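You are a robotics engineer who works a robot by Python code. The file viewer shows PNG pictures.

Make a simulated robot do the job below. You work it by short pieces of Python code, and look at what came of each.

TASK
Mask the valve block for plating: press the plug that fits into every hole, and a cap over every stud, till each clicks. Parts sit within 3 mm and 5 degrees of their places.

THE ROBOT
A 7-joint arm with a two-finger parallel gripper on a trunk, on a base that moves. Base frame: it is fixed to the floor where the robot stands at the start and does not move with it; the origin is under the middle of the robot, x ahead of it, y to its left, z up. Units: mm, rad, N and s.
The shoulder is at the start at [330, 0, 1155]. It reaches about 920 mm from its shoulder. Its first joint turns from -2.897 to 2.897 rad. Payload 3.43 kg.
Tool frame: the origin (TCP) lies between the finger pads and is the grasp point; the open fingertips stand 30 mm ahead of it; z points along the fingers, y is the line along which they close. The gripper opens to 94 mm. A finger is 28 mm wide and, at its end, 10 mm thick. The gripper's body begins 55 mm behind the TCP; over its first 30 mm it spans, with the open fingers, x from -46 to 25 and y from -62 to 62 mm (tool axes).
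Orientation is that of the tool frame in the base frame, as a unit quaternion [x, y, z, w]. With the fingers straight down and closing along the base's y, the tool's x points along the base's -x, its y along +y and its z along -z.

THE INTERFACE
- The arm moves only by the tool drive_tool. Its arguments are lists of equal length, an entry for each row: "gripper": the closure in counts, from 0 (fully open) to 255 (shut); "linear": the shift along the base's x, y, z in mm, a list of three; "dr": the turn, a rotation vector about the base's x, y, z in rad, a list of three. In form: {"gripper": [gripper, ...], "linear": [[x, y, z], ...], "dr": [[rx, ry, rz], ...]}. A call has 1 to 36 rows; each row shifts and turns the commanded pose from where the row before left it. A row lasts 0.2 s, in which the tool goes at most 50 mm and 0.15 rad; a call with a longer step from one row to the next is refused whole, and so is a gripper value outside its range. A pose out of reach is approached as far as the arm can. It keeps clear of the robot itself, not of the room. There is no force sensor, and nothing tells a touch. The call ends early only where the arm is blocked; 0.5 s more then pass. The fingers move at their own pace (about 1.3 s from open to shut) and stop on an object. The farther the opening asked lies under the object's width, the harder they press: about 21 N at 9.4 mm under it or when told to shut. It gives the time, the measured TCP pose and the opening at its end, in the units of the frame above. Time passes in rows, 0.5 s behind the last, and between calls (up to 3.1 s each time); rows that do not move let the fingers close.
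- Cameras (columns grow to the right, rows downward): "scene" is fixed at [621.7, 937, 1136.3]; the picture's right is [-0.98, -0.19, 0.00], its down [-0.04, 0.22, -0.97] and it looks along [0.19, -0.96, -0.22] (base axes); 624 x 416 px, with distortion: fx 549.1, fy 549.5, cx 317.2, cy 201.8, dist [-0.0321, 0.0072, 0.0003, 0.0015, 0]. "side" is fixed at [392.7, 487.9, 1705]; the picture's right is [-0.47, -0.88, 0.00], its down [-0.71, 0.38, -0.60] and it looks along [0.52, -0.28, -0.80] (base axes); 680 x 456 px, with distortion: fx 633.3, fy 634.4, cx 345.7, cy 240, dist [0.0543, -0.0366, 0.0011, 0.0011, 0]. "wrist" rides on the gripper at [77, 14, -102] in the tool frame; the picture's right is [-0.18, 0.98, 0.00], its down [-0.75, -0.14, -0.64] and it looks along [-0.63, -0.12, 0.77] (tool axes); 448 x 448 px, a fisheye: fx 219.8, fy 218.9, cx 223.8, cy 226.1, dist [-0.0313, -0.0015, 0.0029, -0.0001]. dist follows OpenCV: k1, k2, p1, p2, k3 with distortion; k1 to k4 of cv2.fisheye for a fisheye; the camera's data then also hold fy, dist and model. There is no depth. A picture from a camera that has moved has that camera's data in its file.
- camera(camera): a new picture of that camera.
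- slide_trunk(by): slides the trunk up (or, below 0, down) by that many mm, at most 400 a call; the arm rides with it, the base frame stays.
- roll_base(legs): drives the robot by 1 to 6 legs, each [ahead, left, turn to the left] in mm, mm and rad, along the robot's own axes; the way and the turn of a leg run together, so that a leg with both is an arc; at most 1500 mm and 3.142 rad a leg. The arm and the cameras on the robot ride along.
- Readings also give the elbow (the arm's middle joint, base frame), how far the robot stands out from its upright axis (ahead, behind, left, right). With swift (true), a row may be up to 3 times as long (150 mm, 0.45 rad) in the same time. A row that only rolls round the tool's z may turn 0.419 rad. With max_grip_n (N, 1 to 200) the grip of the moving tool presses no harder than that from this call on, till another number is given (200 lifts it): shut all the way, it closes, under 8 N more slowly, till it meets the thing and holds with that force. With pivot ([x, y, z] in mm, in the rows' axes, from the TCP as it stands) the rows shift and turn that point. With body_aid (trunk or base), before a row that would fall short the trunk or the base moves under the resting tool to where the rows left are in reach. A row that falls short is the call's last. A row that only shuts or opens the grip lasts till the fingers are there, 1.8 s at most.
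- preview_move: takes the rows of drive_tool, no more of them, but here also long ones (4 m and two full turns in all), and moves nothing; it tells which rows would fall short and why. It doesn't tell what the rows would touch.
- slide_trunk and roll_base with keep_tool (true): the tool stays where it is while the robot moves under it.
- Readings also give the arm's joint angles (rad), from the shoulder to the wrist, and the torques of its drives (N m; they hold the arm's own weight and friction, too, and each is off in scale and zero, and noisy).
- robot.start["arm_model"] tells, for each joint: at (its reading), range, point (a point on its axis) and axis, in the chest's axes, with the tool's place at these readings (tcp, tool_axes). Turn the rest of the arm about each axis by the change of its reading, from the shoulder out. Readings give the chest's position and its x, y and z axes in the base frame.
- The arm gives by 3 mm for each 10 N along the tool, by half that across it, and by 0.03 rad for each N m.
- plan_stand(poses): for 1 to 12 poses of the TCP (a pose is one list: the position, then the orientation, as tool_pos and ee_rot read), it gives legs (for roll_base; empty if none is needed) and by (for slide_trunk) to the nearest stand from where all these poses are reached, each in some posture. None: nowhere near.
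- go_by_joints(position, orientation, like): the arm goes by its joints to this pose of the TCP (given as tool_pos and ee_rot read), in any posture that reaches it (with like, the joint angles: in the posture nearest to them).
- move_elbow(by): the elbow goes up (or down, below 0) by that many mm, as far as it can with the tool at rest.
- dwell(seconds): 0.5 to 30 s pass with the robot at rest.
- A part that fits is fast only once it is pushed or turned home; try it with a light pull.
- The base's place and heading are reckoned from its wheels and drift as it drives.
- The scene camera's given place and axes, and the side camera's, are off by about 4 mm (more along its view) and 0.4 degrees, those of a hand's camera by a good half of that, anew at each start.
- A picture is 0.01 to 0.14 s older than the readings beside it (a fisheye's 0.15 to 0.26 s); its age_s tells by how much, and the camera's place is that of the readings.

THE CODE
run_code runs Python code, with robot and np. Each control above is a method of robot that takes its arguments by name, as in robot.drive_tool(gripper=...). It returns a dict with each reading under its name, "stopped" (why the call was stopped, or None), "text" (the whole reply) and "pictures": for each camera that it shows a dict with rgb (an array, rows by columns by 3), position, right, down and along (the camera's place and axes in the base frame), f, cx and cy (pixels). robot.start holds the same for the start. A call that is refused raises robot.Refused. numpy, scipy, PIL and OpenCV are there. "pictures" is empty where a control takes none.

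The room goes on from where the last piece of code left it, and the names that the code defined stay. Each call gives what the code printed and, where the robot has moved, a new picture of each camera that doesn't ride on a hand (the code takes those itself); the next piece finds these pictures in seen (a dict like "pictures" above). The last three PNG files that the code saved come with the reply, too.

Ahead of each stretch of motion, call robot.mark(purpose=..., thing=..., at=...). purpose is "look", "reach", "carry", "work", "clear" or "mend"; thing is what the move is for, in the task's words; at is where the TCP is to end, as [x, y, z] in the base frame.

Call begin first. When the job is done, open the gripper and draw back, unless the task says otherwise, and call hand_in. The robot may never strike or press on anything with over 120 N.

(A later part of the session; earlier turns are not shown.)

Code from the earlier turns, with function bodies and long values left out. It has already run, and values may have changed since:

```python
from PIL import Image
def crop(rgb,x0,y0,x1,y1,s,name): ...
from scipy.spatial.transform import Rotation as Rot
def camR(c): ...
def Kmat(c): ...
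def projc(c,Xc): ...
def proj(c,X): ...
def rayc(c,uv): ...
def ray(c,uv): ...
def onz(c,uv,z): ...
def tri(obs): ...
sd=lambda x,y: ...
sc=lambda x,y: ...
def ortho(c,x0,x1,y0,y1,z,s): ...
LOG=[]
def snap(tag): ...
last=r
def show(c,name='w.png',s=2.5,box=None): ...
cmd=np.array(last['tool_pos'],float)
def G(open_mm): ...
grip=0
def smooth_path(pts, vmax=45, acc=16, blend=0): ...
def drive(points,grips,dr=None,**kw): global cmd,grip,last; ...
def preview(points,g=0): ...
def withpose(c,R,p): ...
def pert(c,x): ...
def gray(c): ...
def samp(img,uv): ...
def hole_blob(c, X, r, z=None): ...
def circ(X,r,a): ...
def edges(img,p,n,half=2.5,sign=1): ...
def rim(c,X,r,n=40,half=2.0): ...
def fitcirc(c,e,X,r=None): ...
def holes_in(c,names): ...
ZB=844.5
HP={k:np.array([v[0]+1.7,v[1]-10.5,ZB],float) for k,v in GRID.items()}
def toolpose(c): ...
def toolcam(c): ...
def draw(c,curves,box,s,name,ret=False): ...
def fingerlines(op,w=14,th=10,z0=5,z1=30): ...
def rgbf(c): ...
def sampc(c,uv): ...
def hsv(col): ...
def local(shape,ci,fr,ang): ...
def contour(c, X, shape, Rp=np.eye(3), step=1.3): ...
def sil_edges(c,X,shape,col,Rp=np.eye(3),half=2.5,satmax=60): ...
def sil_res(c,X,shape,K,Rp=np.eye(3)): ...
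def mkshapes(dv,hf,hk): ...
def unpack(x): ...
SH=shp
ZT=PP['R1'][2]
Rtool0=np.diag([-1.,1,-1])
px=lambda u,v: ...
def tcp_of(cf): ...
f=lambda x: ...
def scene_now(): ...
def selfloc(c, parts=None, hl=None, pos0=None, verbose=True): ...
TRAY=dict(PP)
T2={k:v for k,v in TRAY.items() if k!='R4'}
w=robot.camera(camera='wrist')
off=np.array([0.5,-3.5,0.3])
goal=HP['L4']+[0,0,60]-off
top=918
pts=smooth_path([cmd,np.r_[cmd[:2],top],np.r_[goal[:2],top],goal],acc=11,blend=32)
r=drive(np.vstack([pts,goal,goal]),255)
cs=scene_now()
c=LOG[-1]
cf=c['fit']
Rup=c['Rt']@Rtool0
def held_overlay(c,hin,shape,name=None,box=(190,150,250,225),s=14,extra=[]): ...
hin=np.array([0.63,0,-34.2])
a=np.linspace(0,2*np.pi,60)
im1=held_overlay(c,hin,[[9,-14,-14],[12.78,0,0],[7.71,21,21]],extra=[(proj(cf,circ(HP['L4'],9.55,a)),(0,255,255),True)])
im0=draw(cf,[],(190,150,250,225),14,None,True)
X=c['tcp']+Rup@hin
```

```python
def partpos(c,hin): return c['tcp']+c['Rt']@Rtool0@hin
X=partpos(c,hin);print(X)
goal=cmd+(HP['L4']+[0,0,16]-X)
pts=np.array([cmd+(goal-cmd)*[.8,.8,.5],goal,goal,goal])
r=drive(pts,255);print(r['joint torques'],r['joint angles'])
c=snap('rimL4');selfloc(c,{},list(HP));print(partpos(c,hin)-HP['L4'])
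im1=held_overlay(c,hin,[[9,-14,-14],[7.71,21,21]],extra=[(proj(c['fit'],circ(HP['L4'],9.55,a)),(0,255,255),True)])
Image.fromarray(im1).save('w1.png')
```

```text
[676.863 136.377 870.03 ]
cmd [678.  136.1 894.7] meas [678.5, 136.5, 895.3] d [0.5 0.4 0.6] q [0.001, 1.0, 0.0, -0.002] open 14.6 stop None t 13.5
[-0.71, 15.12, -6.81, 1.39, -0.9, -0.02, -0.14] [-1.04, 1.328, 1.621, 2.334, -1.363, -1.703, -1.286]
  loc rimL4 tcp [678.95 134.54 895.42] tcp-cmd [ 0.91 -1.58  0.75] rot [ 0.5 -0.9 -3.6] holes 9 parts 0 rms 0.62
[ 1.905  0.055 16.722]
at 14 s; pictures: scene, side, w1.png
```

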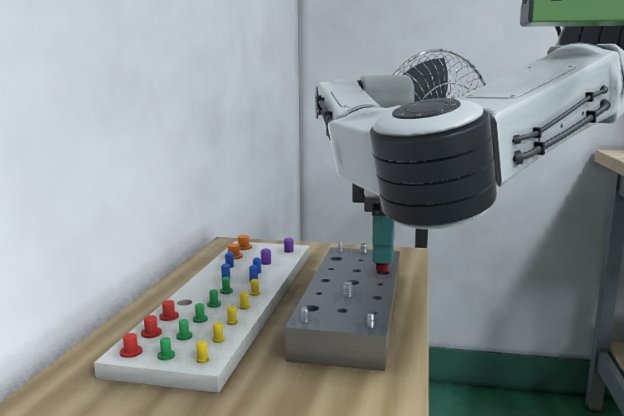

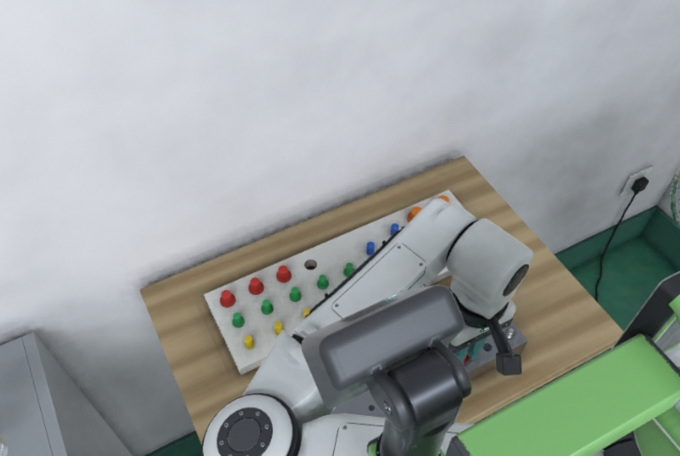

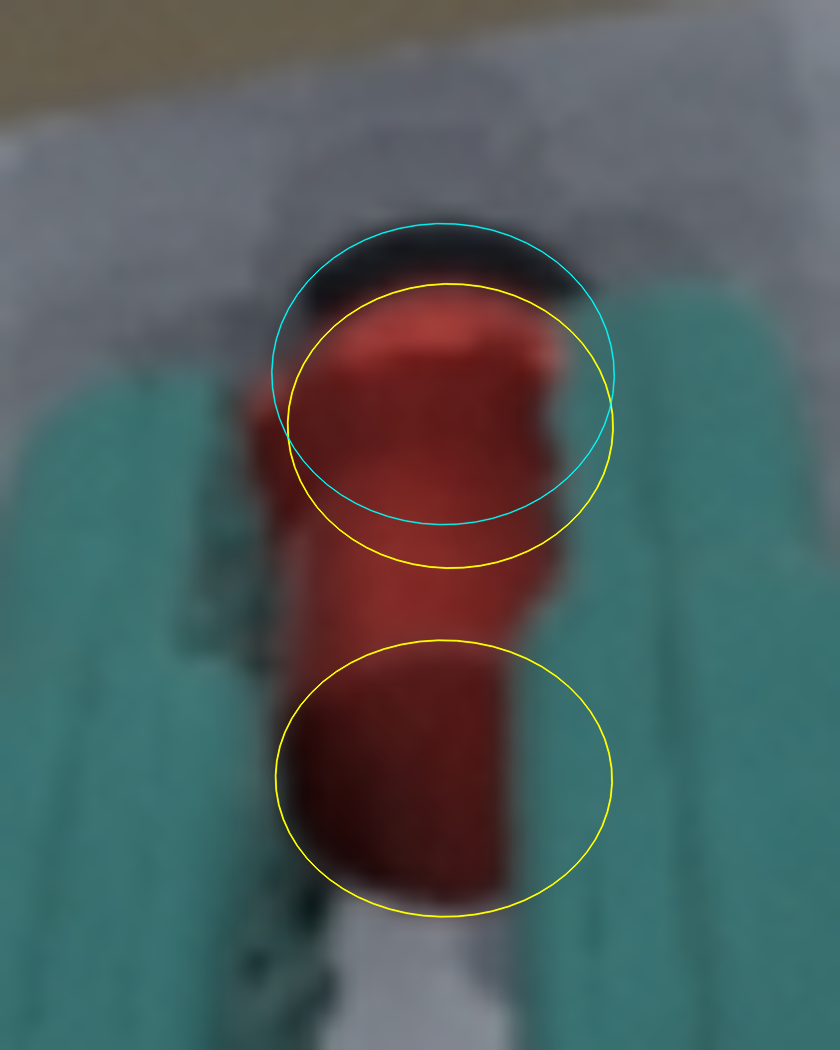

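```python
robot.mark(purpose='work',thing='press red plug into large hole',at=(HP['L4']+[0,0,34.2]).round(1).tolist())
z0=cmd[2]-16.7
xy=cmd[:2]+[-1.5,0]
pts=[[*xy,z0+15],[*xy,z0+11],[*xy,z0+6],[*xy,z0+1],[*xy,z0-3],[*xy,z0-3],[*xy,z0-3]]
r=drive(pts,255);print(r['joint torques'],r['joint angles'])
c=snap('pressL4');selfloc(c,{},list(HP));print(partpos(c,hin)-HP['L4'])
im1=held_overlay(c,hin,[[12.78,0,0],[7.71,21,21]],extra=[(proj(c['fit'],circ(HP['L4'],12.78,a)),(0,255,255),True)])
Image.fromarray(im1).save('w1.png')
cs=scene_now();show(cs,'s.png',10,(340,210,430,300))
```

```text
cmd [676.5 136.1 875. ] meas [676.9, 135.9, 878.7] d [ 0.4 -0.2  3.7] q [0.001, 1.0, -0.001, 0.0] open 14.6 stop None t 15.0
[-0.03, 13.98, -3.78, 2.21, -1.04, -0.16, -0.2] [-1.052, 1.304, 1.662, 2.332, -1.314, -1.688, -1.278]
  loc pressL4 tcp [677.44 134.52 878.9 ] tcp-cmd [ 0.91 -1.61  3.93] rot [-0.8 -4.4 -3.7] holes 7 parts 0 rms 0.38
[ 0.525 -0.013  0.208]
at 15 s; pictures: scene, side, w1.png, s.png
```

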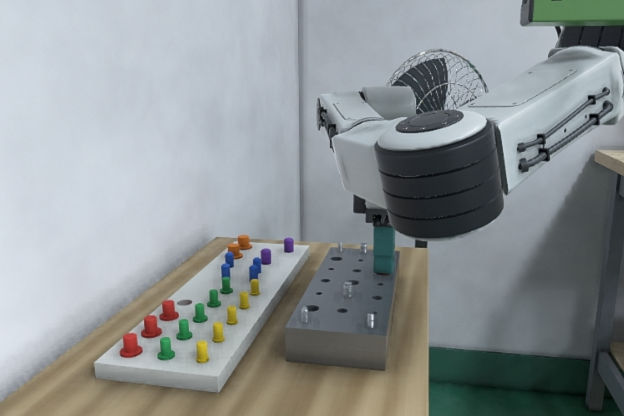

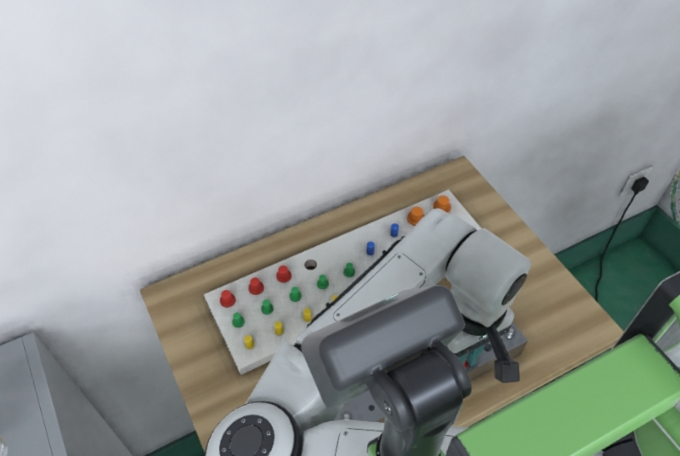

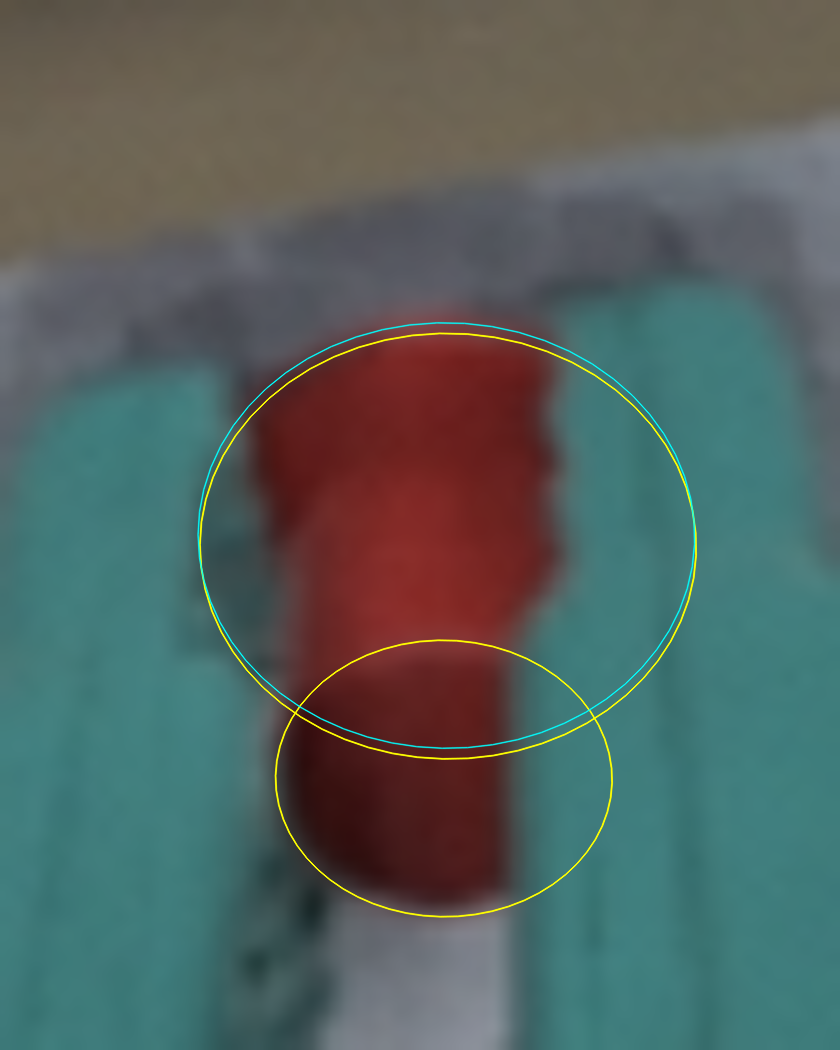

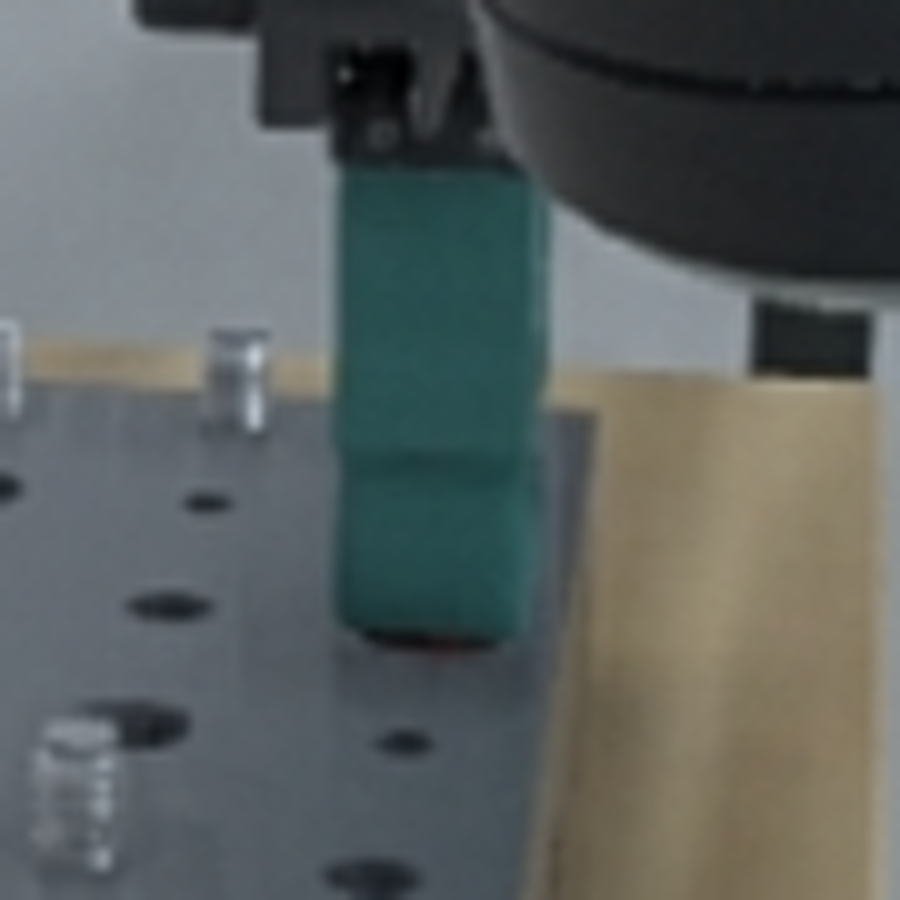

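```python
print(last['elbow'])
zs=cmd[2]+3.2   # commanded z at which the flange just seats
r=drive([[*xy,zs-6],[*xy,zs-8],[*xy,zs-8],[*xy,zs-8]],255);print(r['joint torques'],r['elbow'])
c=snap('press2L4');selfloc(c,{},list(HP));print(partpos(c,hin)-HP['L4'])
im1=held_overlay(c,hin,[[12.78,0,0],[7.71,21,21]],extra=[(proj(c['fit'],circ(HP['L4'],12.78,a)),(0,255,255),True)])
robot.mark(purpose='work',thing='light pull to check red plug',at=(HP['L4']+[0,0,34.2]).round(1).tolist())
r=drive([[*xy,zs-3],[*xy,zs+1],[*xy,zs+2.5],[*xy,zs+2.5],[*xy,zs+2.5]],255);print(r['joint torques'],r['elbow'])
c=snap('pullL4');selfloc(c,{},list(HP));print(partpos(c,hin)-HP['L4'])
im2=held_overlay(c,hin,[[12.78,0,0],[7.71,21,21]],extra=[(proj(c['fit'],circ(HP['L4'],12.78,a)),(0,255,255),True)])
Image.fromarray(np.hstack([im1,im2])).save('w1.png')
```

```text
[609.6, 458.1, 1055.4]
cmd [676.5 136.1 870.2] meas [677.5, 136.4, 878.9] d [1.  0.3 8.7] q [0.001, 1.0, 0.001, 0.002] open 14.6 stop None t 15.9
[0.99, 11.35, -1.16, 1.23, -0.24, 0.62, -0.2] [614.2, 457.7, 1052.1]
  loc press2L4 tcp [677.39 134.38 878.3 ] tcp-cmd [ 0.85 -1.74  8.13] rot [ 2.7 -5.  -3.2] holes 7 parts 0 rms 0.52
[ 0.486 -0.032 -0.393]
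cmd [676.5 136.1 880.7] meas [677.5, 136.4, 878.9] d [ 1.   0.3 -1.8] q [0.001, 1.0, 0.001, 0.001] open 14.6 stop None t 17.0
[-0.23, 14.89, -7.24, 2.87, -1.81, -0.2, -0.16] [611.0, 458.4, 1053.5]
  loc pullL4 tcp [677.37 134.48 878.33] tcp-cmd [ 0.83 -1.65 -2.34] rot [ 1.3 -4.6 -3.4] holes 7 parts 0 rms 0.57
[ 0.459  0.019 -0.371]
at 17 s; pictures: scene, side, w1.png
```

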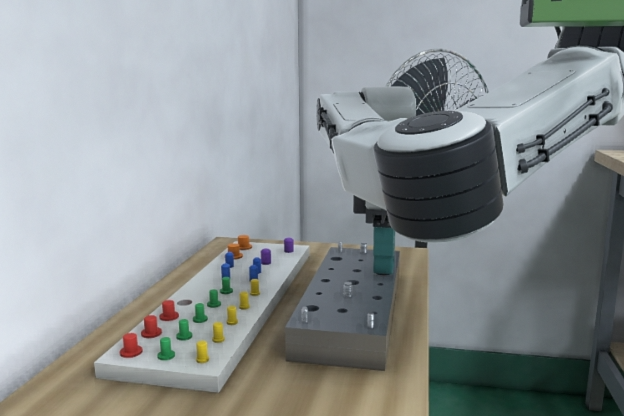

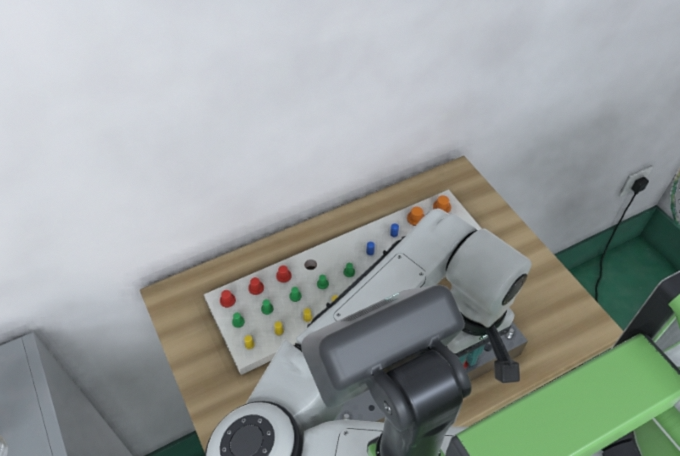

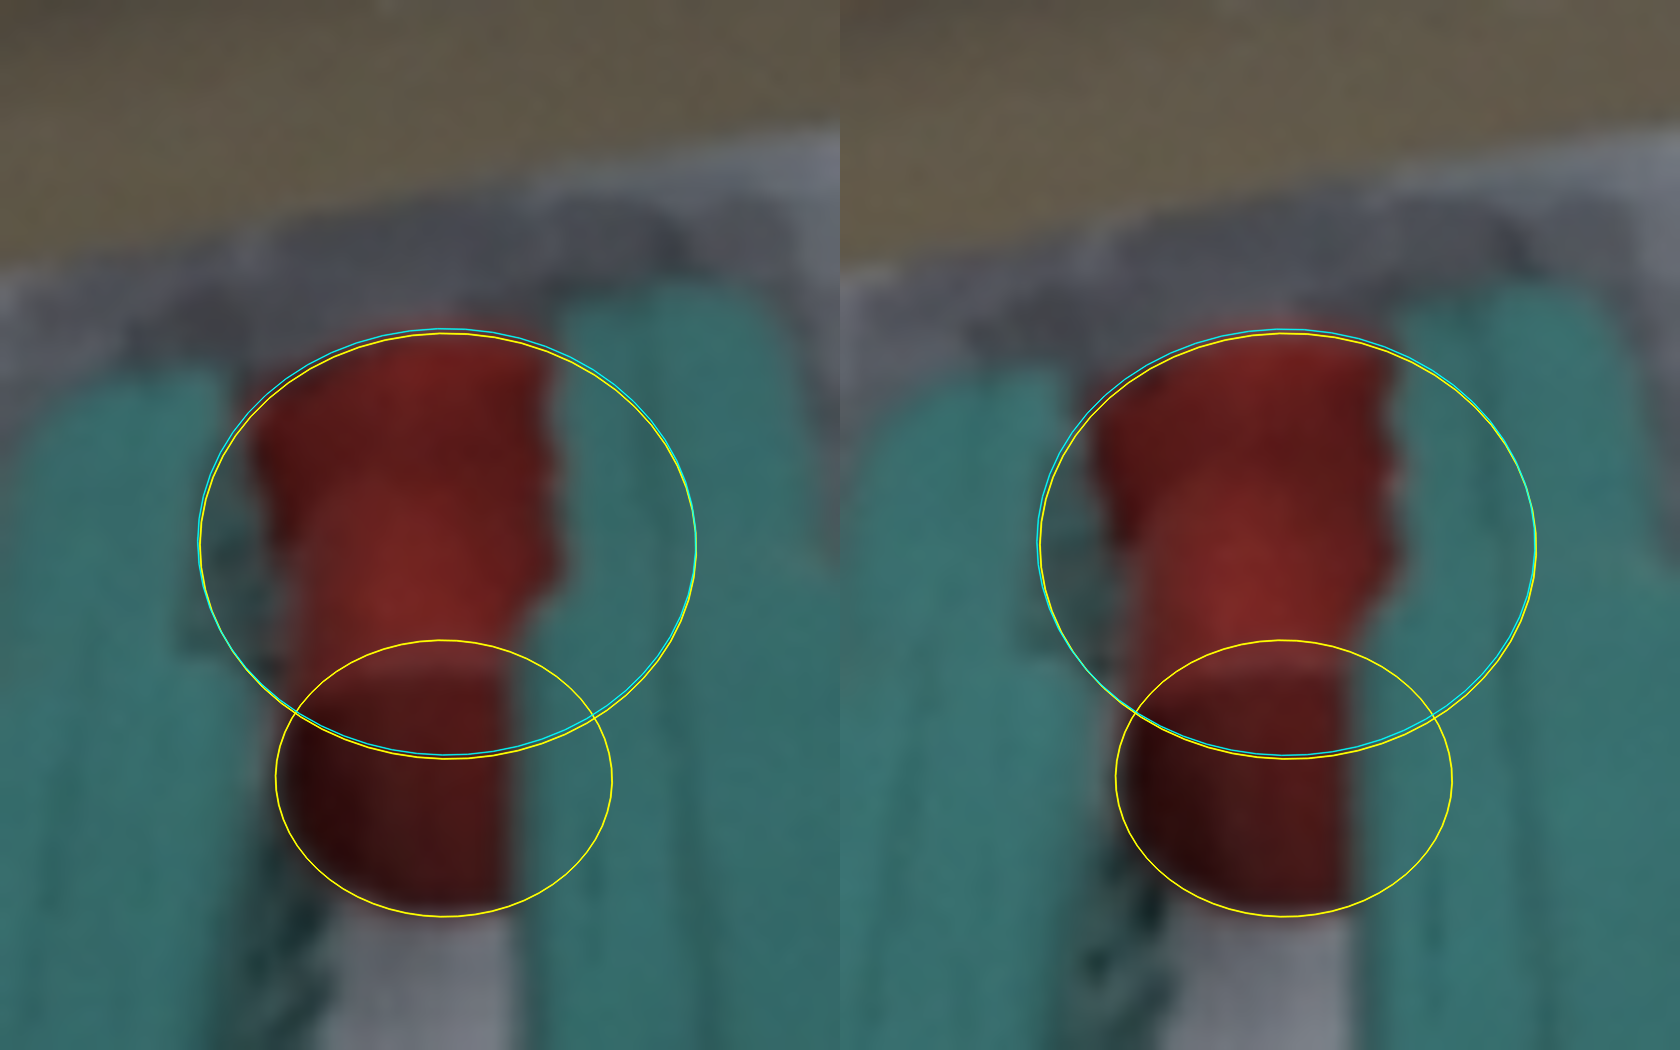

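```python
r=drive([[*xy,zs+4.2],[*xy,zs+4.2],[*xy,zs+4.2]],255);print(r['joint torques'],r['elbow'],r['joint angles'])
c=snap('pull2L4');selfloc(c,{},list(HP));print(partpos(c,hin)-HP['L4'])
im2=held_overlay(c,hin,[[12.78,0,0],[7.71,21,21]],extra=[(proj(c['fit'],circ(HP['L4'],12.78,a)),(0,255,255),True)])
Image.fromarray(im2).save('w1.png')
```

```text
cmd [676.5 136.1 882.4] meas [677.8, 136.0, 882.0] d [ 1.3 -0.1 -0.4] q [0.002, 1.0, 0.0, -0.002] open 14.6 stop None t 17.7
[-0.12, 15.5, -6.88, 1.88, -0.91, -0.08, -0.21] [608.7, 457.7, 1056.7] [-1.049, 1.306, 1.653, 2.332, -1.326, -1.696, -1.278]
  loc pull2L4 tcp [677.44 134.51 882.4 ] tcp-cmd [ 0.91 -1.61  0.03] rot [ 0.8 -1.2 -3.8] holes 7 parts 0 rms 0.52
[0.415 0.032 3.697]
at 18 s; pictures: scene, side, w1.png
```

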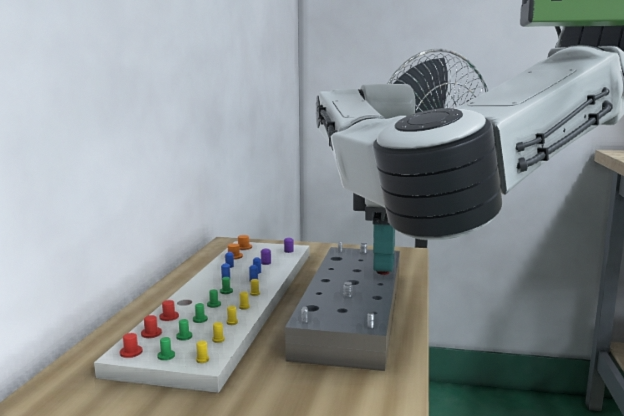

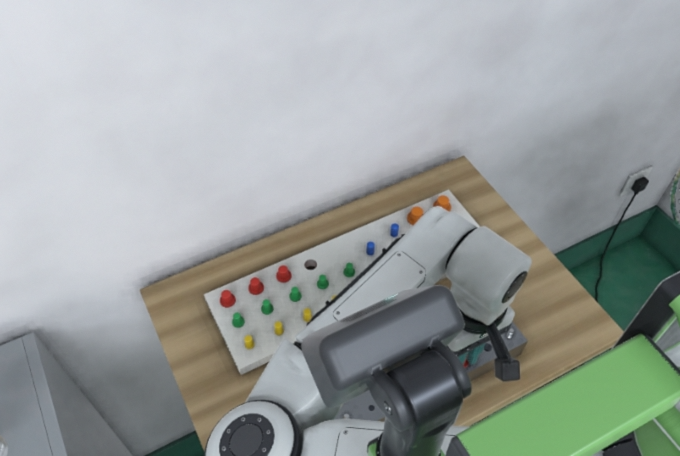

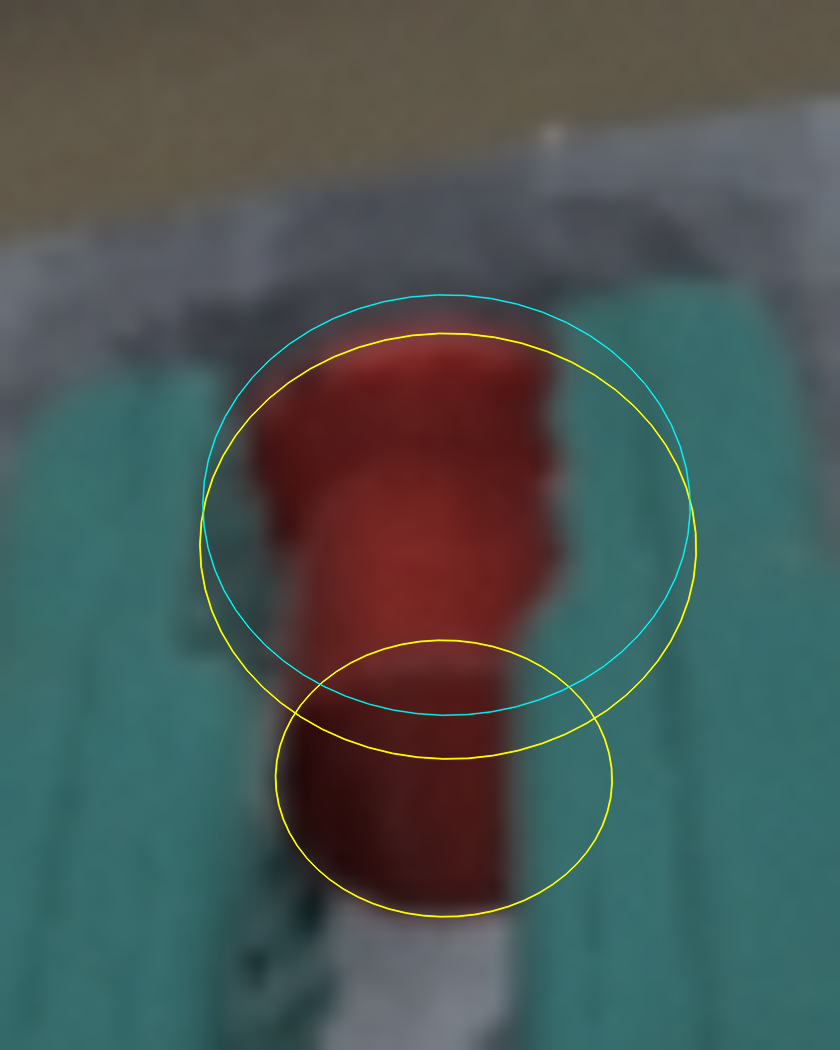

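```python
robot.mark(purpose='mend',thing='red plug: lift clear and press home again',at=(HP['L4']+[0,0,34]).round(1).tolist())
zs=878.1
xy=xy+[-0.15,0]
zz=[10,17,20,17,12,6,0,-4,-6.5,-6.5,-6.5]
r=drive([[*xy,zs+z] for z in zz],255);print(r['joint torques'],r['elbow'])
c=snap('press3L4');selfloc(c,{},list(HP));print(partpos(c,hin)-HP['L4'])
im1=held_overlay(c,hin,[[12.78,0,0],[7.71,21,21]],extra=[(proj(c['fit'],circ(HP['L4'],12.78,a)),(0,255,255),True)])
zp=c['tcp'][2]
robot.mark(purpose='work',thing='light pull to check red plug',at=(HP['L4']+[0,0,34]).round(1).tolist())
r=drive([[*xy,zp-2],[*xy,zp+1.4],[*xy,zp+1.4],[*xy,zp+1.4]],255);print(r['joint torques'],r['elbow'])
c=snap('pull3L4');selfloc(c,{},list(HP));print(partpos(c,hin)-HP['L4'])
im2=held_overlay(c,hin,[[12.78,0,0],[7.71,21,21]],extra=[(proj(c['fit'],circ(HP['L4'],12.78,a)),(0,255,255),True)])
Image.fromarray(np.hstack([im1,im2])).save('w1.png')
```

```text
cmd [676.4 136.1 871.6] meas [676.5, 136.6, 877.9] d [0.1 0.5 6.3] q [0.0, 1.0, 0.0, 0.0] open 14.6 stop None t 20.0
[0.13, 12.24, -1.11, 1.31, -0.23, 0.02, -0.23] [611.5, 461.3, 1054.9]
  loc press3L4 tcp [677.41 134.47 878.25] tcp-cmd [ 1.02 -1.65  6.65] rot [ 0.6 -4.4 -3.5] holes 7 parts 0 rms 0.56
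[ 0.488 -0.008 -0.447]
cmd [676.4 136.1 879.7] meas [676.5, 136.5, 877.9] d [ 0.1  0.4 -1.8] q [0.0, 1.0, 0.0, 0.0] open 14.6 stop None t 20.9
[0.11, 14.25, -6.44, 2.67, -1.56, -0.09, -0.16] [609.7, 456.1, 1054.4]
  loc pull3L4 tcp [677.4  134.48 878.29] tcp-cmd [ 1.02 -1.64 -1.36] rot [ 0.5 -3.8 -3.5] holes 7 parts 0 rms 0.54
[ 0.461 -0.004 -0.408]
at 21 s; pictures: scene, side, w1.png
```

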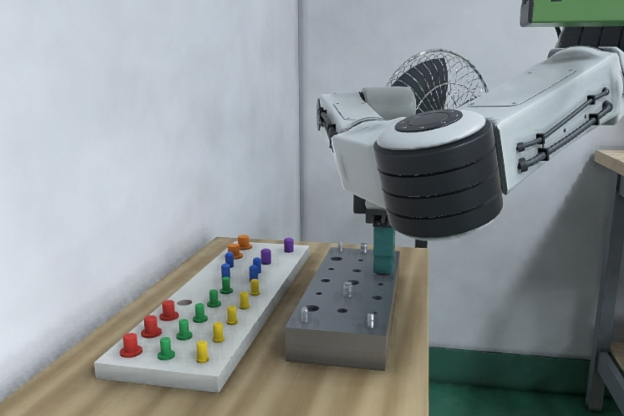

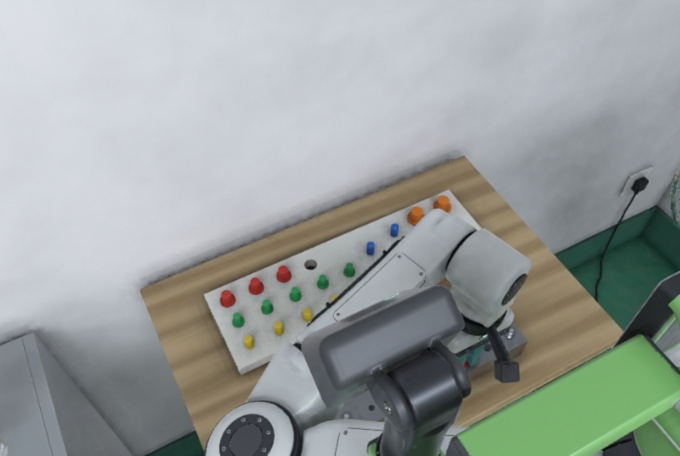

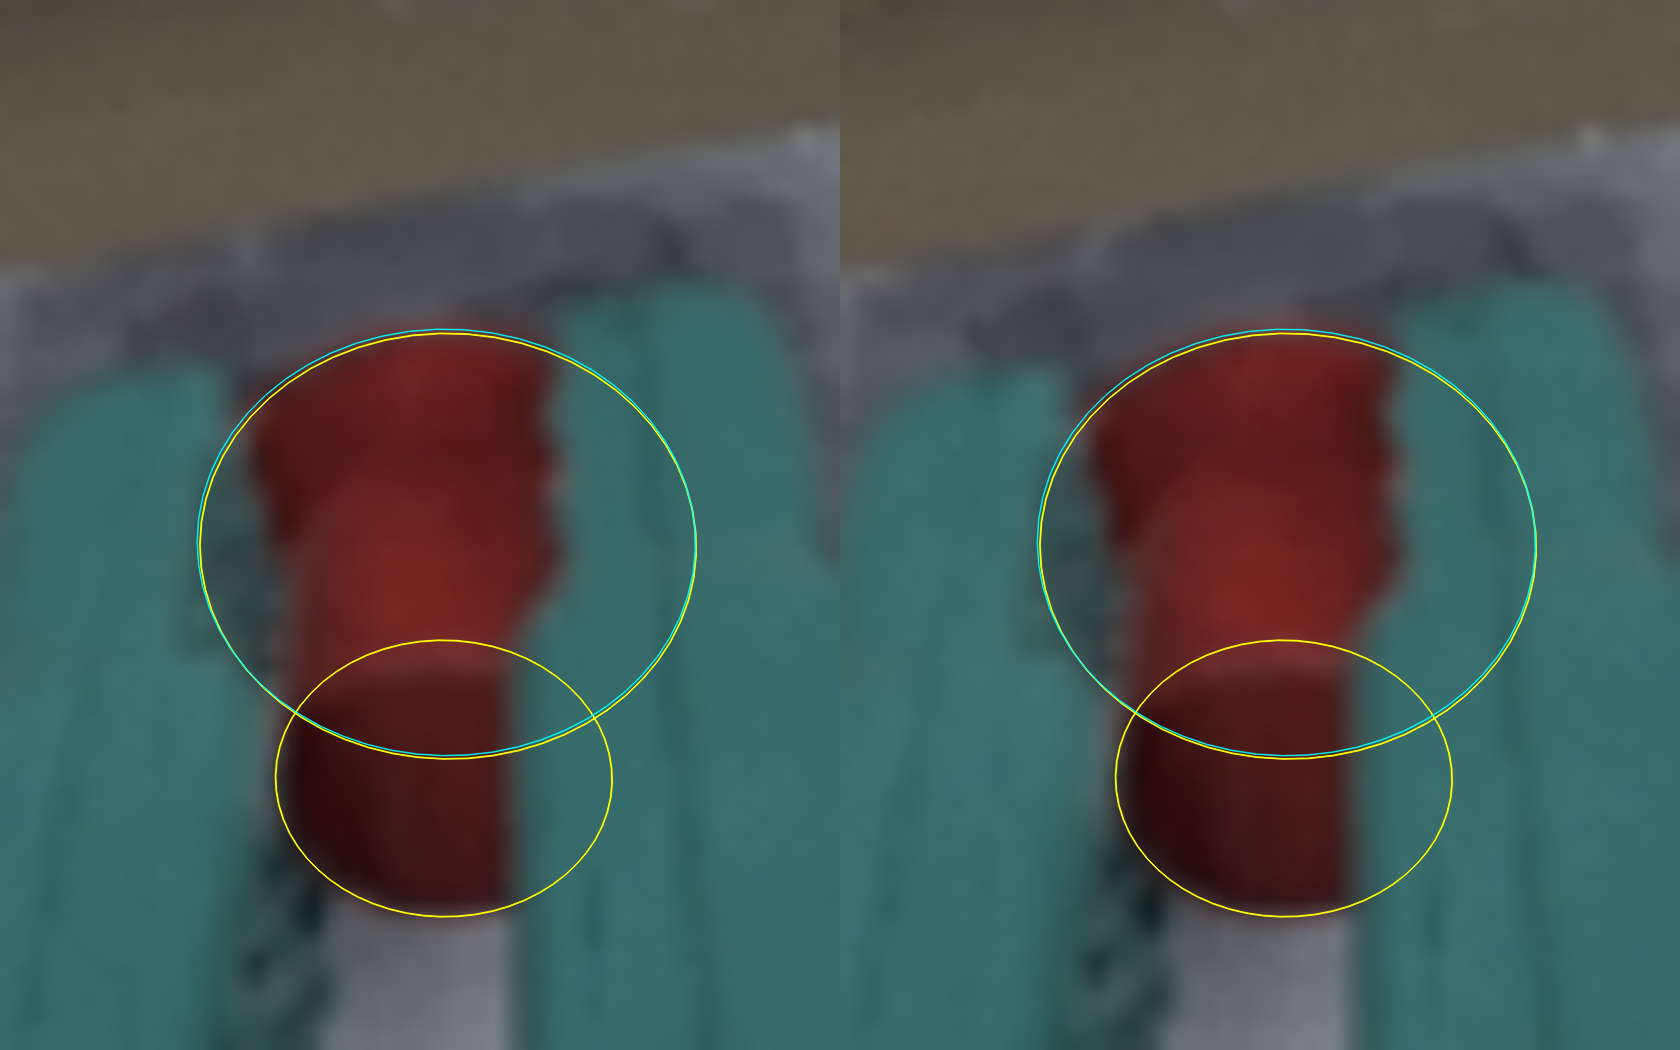

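```python
AM=robot.start['arm_model']
def fk(q):
    R=np.eye(3);t=np.zeros(3);ax=[];pt=[]
    for j in range(7):
        a=R@np.array(AM['axis'][j]);p=R@np.array(AM['point'][j])+t
        ax.append(a);pt.append(p)
        Rj=Rot.from_rotvec(a/np.linalg.norm(a)*(q[j]-AM['at'][j])).as_matrix()
        R=Rj@R;t=Rj@(t-p)+p
    return R@np.array(AM['tcp'])+t,np.array(ax),np.array(pt)
def Jac(q,dz=-30):
    p,ax,pt=fk(q);p=p+[0,0,dz]
    return np.c_[np.cross(ax,p-pt)/1000,ax]
q=[-1.049,1.306,1.653,2.332,-1.326,-1.696,-1.278]
J=Jac(q);print(J)
free=np.array([-0.12,15.5,-6.88,1.88,-0.91,-0.08,-0.21])
for n,t in {'press1':[-0.03,13.98,-3.78,2.21,-1.04,-0.16,-0.2],'press2':[0.99,11.35,-1.16,1.23,-0.24,0.62,-0.2],'pull1':[-0.23,14.89,-7.24,2.87,-1.81,-0.2,-0.16],'press3':[0.13,12.24,-1.11,1.31,-0.23,0.02,-0.23],'pull3':[0.11,14.25,-6.44,2.67,-1.56,-0.09,-0.16],'rim':[-0.71,15.12,-6.81,1.39,-0.9,-0.02,-0.14]}.items():
    d=np.array(t)-free;sg=np.array([.3,.3,.2,.2,.06,.06,.03])
    F=np.linalg.lstsq(J[:,:3]/sg[:,None],d/sg,rcond=None)[0]
    A=np.vstack([J/sg[:,None],np.c_[np.zeros((3,3)),np.eye(3)/.15]])
    F6=np.linalg.lstsq(A,np.r_[d/sg,0,0,0],rcond=None)[0]
    print(n,F.round(1),(d-J[:,:3]@F).round(2),F6.round(2))
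```

```text
[[-0.031 -0.277 -0.     0.     0.    -1.   ]
 [ 0.151  0.263  0.112  0.867 -0.498  0.   ]
 [-0.262  0.073 -0.247  0.481  0.837 -0.262]
 [-0.272 -0.105  0.077 -0.201 -0.185 -0.962]
 [ 0.225  0.059 -0.065  0.286 -0.95   0.123]
 [ 0.068 -0.225 -0.    -0.958 -0.288  0.004]
 [ 0.    -0.    -0.    -0.004  0.001 -1.   ]]
press1 [-3.1 -0.5 -9.2] [-0.15  0.12  0.04  0.13  0.01  0.01  0.01] [-3.32 -0.38 -9.25 -0.03 -0.05 -0.01]
press2 [ -2.4  -3.9 -22.1] [-0.03 -0.31 -0.08 -0.    0.   -0.01  0.01] [ -2.37  -3.86 -22.12   0.     0.    -0.01]
pull1 [-2.8 -0.4  3.8] [-0.29 -0.52 -0.12 -0.1  -0.01 -0.01  0.05] [-2.57 -0.1   3.76 -0.06  0.05 -0.04]
press3 [ -2.8  -1.2 -21. ] [-0.18 -0.17 -0.04  0.16  0.02 -0.   -0.02] [ -3.04  -1.16 -20.97  -0.02  -0.07   0.02]
pull3 [-2.6 -0.9  0.1] [-0.09 -0.64 -0.15 -0.03  0.01 -0.03  0.05] [-2.51 -0.81  0.13 -0.01  0.03 -0.05]
rim [ 0.1 -0.1 -0.6] [-0.62 -0.29 -0.04 -0.42 -0.05  0.02  0.07] [ 0.78  0.49 -0.84 -0.17  0.18 -0.06]
at 21 s; pictures: none, as the robot has not moved
```

```python
def force(r,ref):
    J=Jac(r['joint angles']);sg=np.array([.4,.4,.2,.25,.06,.06,.03])
    d=np.array(r['joint torques'])-np.array(ref)
    return np.linalg.lstsq(J[:,:3]/sg[:,None],d/sg,rcond=None)[0].round(1)
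r=drive([[*xy,zp+2.5],[*xy,zp+2.5],[*xy,zp+2.5]],255);print(r['joint torques'],force(r,free))
c=snap('pull4L4');selfloc(c,{},list(HP));print(partpos(c,hin)-HP['L4'])
```

```text
cmd [676.4 136.1 880.8] meas [676.5, 136.5, 877.9] d [ 0.1  0.4 -2.9] q [0.0, 1.0, 0.001, 0.0] open 14.6 stop None t 21.6
[0.23, 14.2, -7.56, 2.94, -1.8, 0.5, -0.17] [-2.  -3.2  3.7]
  loc pull4L4 tcp [677.44 134.44 878.3 ] tcp-cmd [ 1.05 -1.68 -2.45] rot [ 1.4 -3.  -3.4] holes 7 parts 0 rms 0.59
[ 0.468 -0.012 -0.398]
at 22 s; pictures: scene, side
```

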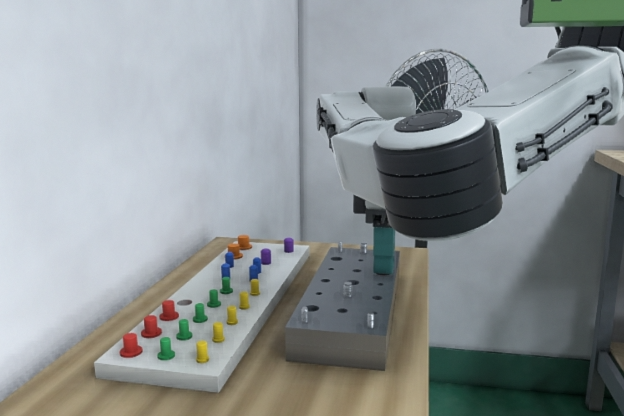

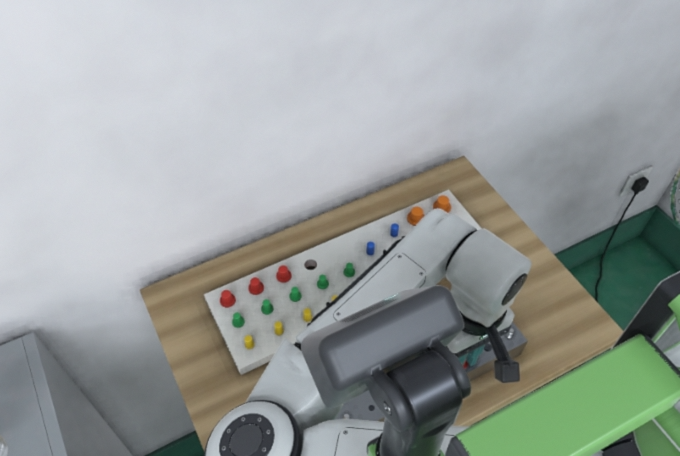

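```python
STUD={'s1':(757.7,324.5),'s2':(677.7,324.5),'s3':(757.7,44.5),'s4':(677.7,44.5),'l1':(717.7,234.5),'l2':(717.7,44.5)}
STUD={k:np.array([*v,ZB]) for k,v in STUD.items()}
DONE={}   # part name -> place name
BLK={}    # part name -> position on the block
def open_holes(): return [k for k in HP if k not in DONE.values()]
def obstacles(skip=()):
    ob=[]
    for k,X in {**TRAY,**BLK}.items():
        if k in skip: continue
        for r_,z0,z1 in SH[k[0]]: ob.append((X[0],X[1],r_,X[2]+z1+(1 if z1>5 else 0),k))
    for k,X in STUD.items():
        if k not in skip: ob.append((X[0],X[1],6.5,ZB+19,k))
    return ob
def clearance(pts,op,held=None,skip=()):
    pts=np.vstack([cmd,pts]);D=np.vstack([np.linspace(a_,b_,12) for a_,b_ in zip(pts[:-1],pts[1:])]);D=D+np.array([offs(p) for p in D])
    best=(99,None)
    for x_,y_,r_,zt,k in obstacles(skip):
        ds=[]
        for sg in (1,-1):
            for th,dz in ((10,30),(17,5)):
                dx=np.maximum(np.abs(D[:,0]-x_)-14.5,0);dy=np.maximum(np.abs(D[:,1]+sg*(op/2+th/2)-y_)-th/2,0)
                ds.append(np.hypot(np.maximum(np.hypot(dx,dy)-r_,0),np.maximum(D[:,2]-dz-zt,0)))
        if held: ds.append(np.hypot(np.maximum(np.hypot(D[:,0]-x_,D[:,1]-y_)-r_-held[0],0),np.maximum(D[:,2]-held[1]-zt,0)))
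        m=np.min(ds)
        if m<best[0] and not (k[0] in 'RGYO' and zt-ZT<5) and not (k[0] in 'RGY' and 0<zt-ZB<5): best=(round(m,1),k)
    return best
def offs(p): return np.array([0.6,-1.6-0.008*(p[0]-677),0.4])
def arc(a,b,top,up0,dn0,vmax=46,acc=13,reach=45):
    # straight up by up0, rounded corners, straight down by dn0
    a=np.array(a,float);b=np.array(b,float);h=b[:2]-a[:2];L=np.linalg.norm(h);u=np.r_[h/L,0];rc=min(reach,L/2)
    A=np.r_[a[:2],top];B=np.r_[b[:2],top];d=[a]
    for p0,p1,p2 in ((a+[0,0,up0],A,A+u*rc),(B-u*rc,B,b+[0,0,dn0])):
        for t in np.linspace(0,1,14): d.append((1-t)**2*p0+2*t*(1-t)*p1+t*t*p2)
    d.append(b)
    d=[d[0]]+[q_ for p_,q_ in zip(d[:-1],d[1:]) if np.linalg.norm(q_-p_)>1e-6]
    d=np.array(d);s=np.r_[0,np.cumsum(np.linalg.norm(np.diff(d,axis=0),axis=1))]
    for n in range(1,60):
        v=np.array([min(vmax,acc*(k+.6),acc*.8*(n-k-.5)) for k in range(n)])
        if v.sum()>=s[-1]: break
    ss=np.cumsum(v)/v.sum()*s[-1]
    return np.array([[np.interp(x_,s,d[:,j]) for j in range(3)] for x_ in ss])
COL={'R':'red plug','G':'green plug','Y':'yellow plug','B':'blue cap','P':'purple cap'}
GZ={'R':34.3,'G':34.3,'Y':34.3,'B':36,'P':36}
def loc(tag,skip=()):
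    c=snap(tag)
    parts={k:v for k,v in {**TRAY,**BLK}.items() if k not in skip}
    selfloc(c,parts,open_holes());return c
def release_and_reach(prev,k,op=30):
    tgt=TRAY[k]+[0,0,GZ[k[0]]];goal=tgt-offs(tgt)
    pts=arc(cmd,goal,912,6,8)
    cl=clearance(pts,op);print('clear',cl,len(pts));assert cl[0]>3.5
    robot.mark(purpose='clear',thing=COL[prev[0]],at=cmd.round(1).tolist())
    drive([cmd],G(op))
    assert last['opening']>op-4,last['opening']
    robot.mark(purpose='reach',thing=COL[k[0]],at=tgt.round(1).tolist())
    r=drive(np.vstack([pts,goal]),G(op));print('  elbow',r['elbow'])
    c=loc('at'+k);print('  err',(c['tcp']-tgt).round(2));return c
DONE['R4']='L4';BLK['R4']=HP['L4'].copy()
c=release_and_reach('R4','G5');show(c,'w1.png',6,(130,120,310,270))
cs=scene_now();show(cs,'s.png',10,(340,210,430,300))
```

```text
clear (np.float64(6.1), 'R4') 11
cmd [676.4 136.1 880.8] meas [676.1, 133.8, 879.9] d [-0.3 -2.3 -0.9] q [0.0, 1.0, 0.001, -0.001] open 29.7 stop None t 22.6
cmd [906.9 197.7 853.1] meas [906.4, 197.7, 851.2] d [-0.5 -0.  -1.9] q [0.0, 1.0, 0.001, -0.001] open 29.7 stop None t 25.4
  elbow [663.1, 417.9, 1066.3]
  loc atG5 tcp [906.91 194.49 850.62] tcp-cmd [ 0.04 -3.25 -2.52] rot [ 1.6 -0.3 -2.7] holes 0 parts 21 rms 0.43
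  err [-0.56  0.19 -2.92]
at 25 s; pictures: scene, side, w1.png, s.png
```

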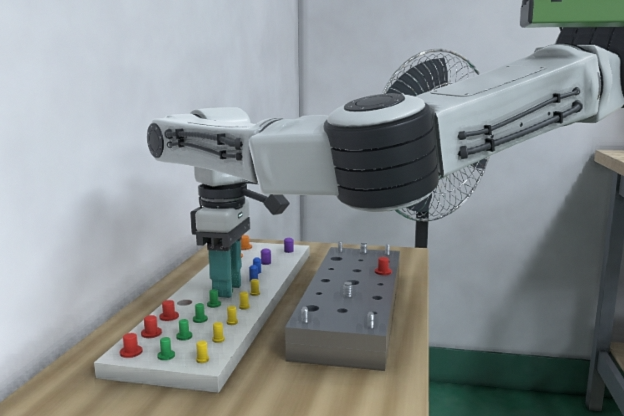

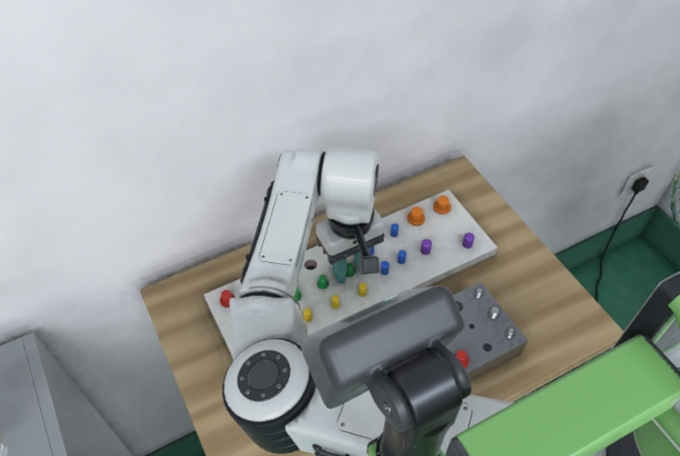

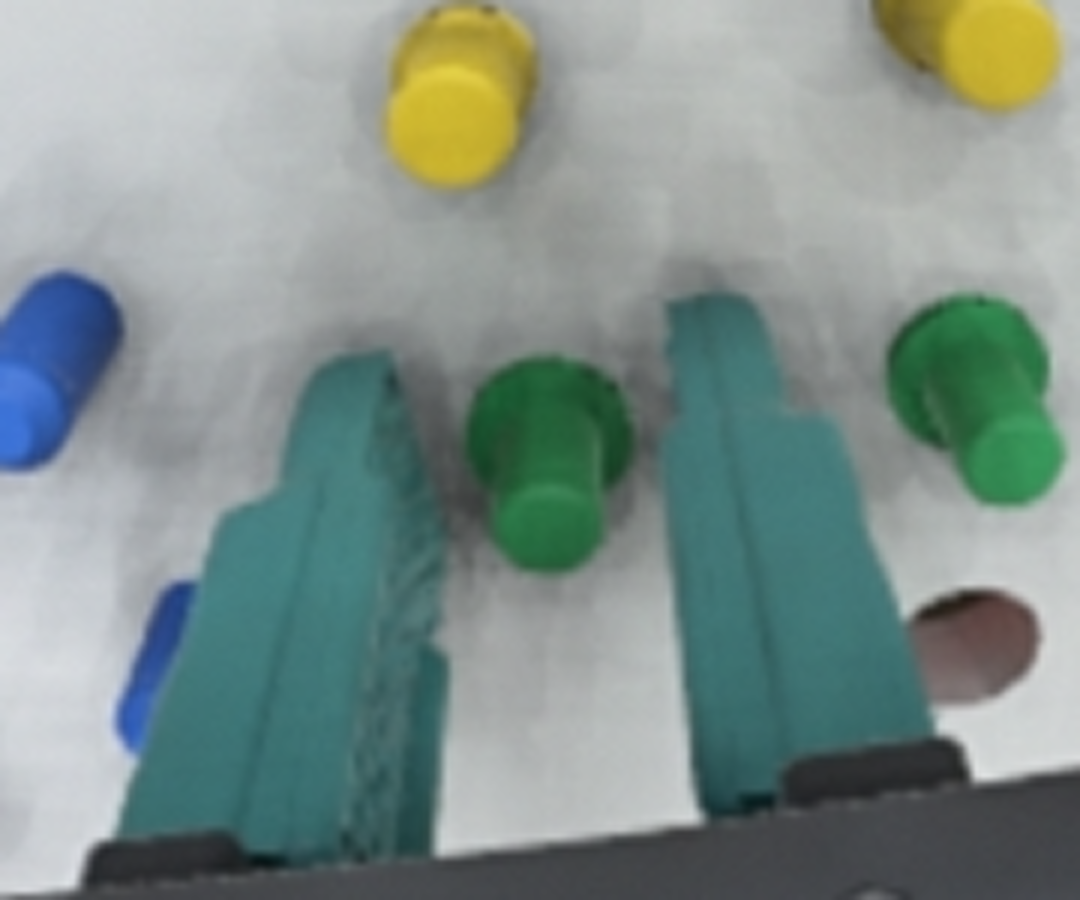

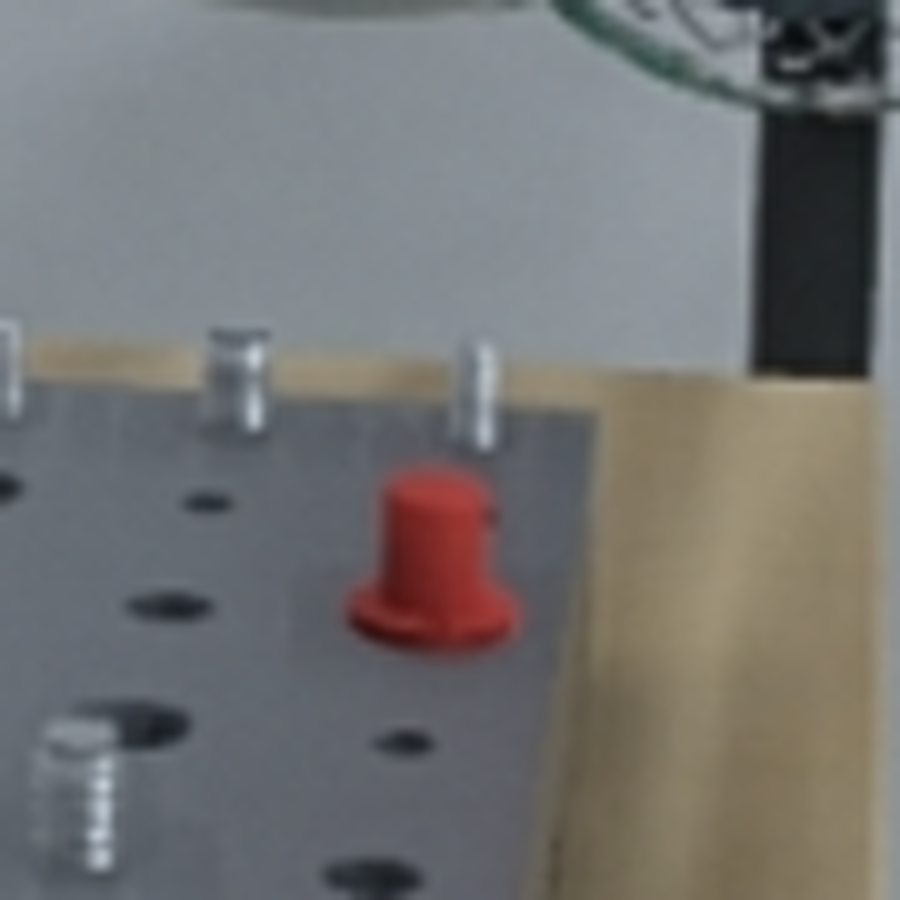

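```python
last=robot.dwell(seconds=0.5);print(last['tool_pos'],last['t'],last['joint torques'])
c=loc('atG5b')
```

```text
[906.3, 197.6, 851.4] 25.9 [-0.48, 22.03, -9.05, 1.87, -0.97, -0.11, -0.19]
  loc atG5b tcp [906.88 194.33 850.57] tcp-cmd [ 0.02 -3.41 -2.57] rot [ 1.6 -1.2 -2.9] holes 0 parts 21 rms 0.42
at 26 s; pictures: scene, side
```

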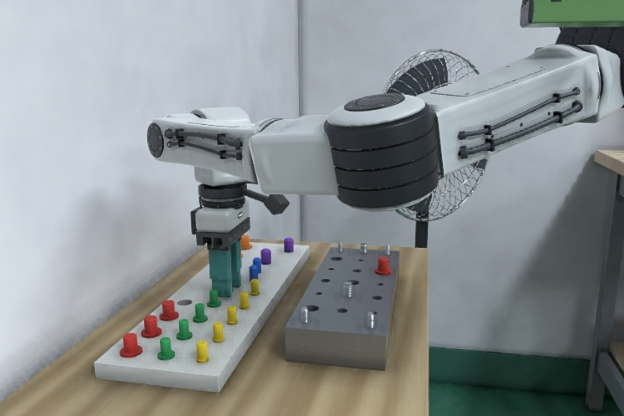

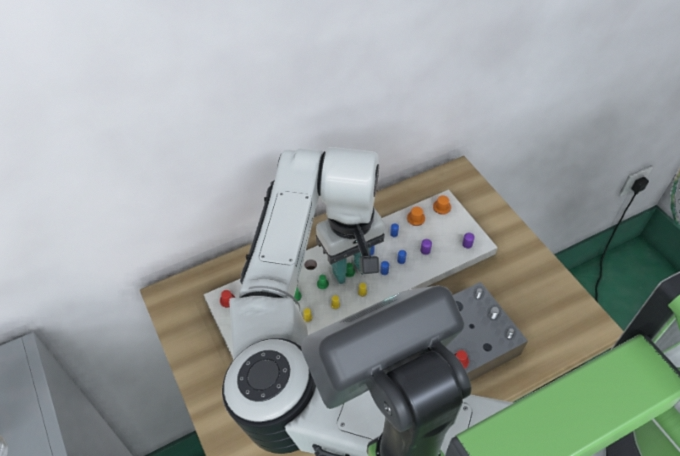

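```python
def grasp(k,c):
    tgt=TRAY[k]+[0,0,GZ[k[0]]];e=tgt-c['tcp']
    e[0]=0 if abs(e[0])<1.5 else e[0]
    goal=cmd+e
    r=drive([goal,goal,goal,goal],[grip,255,255,255])
    c=loc('grip'+k,skip=(k,))
    hin=(c['Rt']@Rtool0).T@(TRAY[k]-c['tcp']);print('  hin',hin.round(2),r['joint torques'])
    return c,hin
c,hin=grasp('G5',c)
im1=held_overlay(c,hin,[[9.87,0,0],[5.84,21,21]]);Image.fromarray(im1).save('w1.png')
```

```text
cmd [906.9 197.7 856.1] meas [905.5, 196.0, 853.8] d [-1.4 -1.7 -2.3] q [0.0, 1.0, 0.001, -0.001] open 10.7 stop None t 27.1
  loc gripG5 tcp [906.05 194.27 854.46] tcp-cmd [-0.81 -3.43 -1.66] rot [ 1.6 -0.2 -2.9] holes 0 parts 20 rms 0.41
  hin [  1.4   -0.03 -35.22] [-0.23, 21.4, -8.91, 1.96, -0.94, -0.08, -0.19]
at 27 s; pictures: scene, side, w1.png
```

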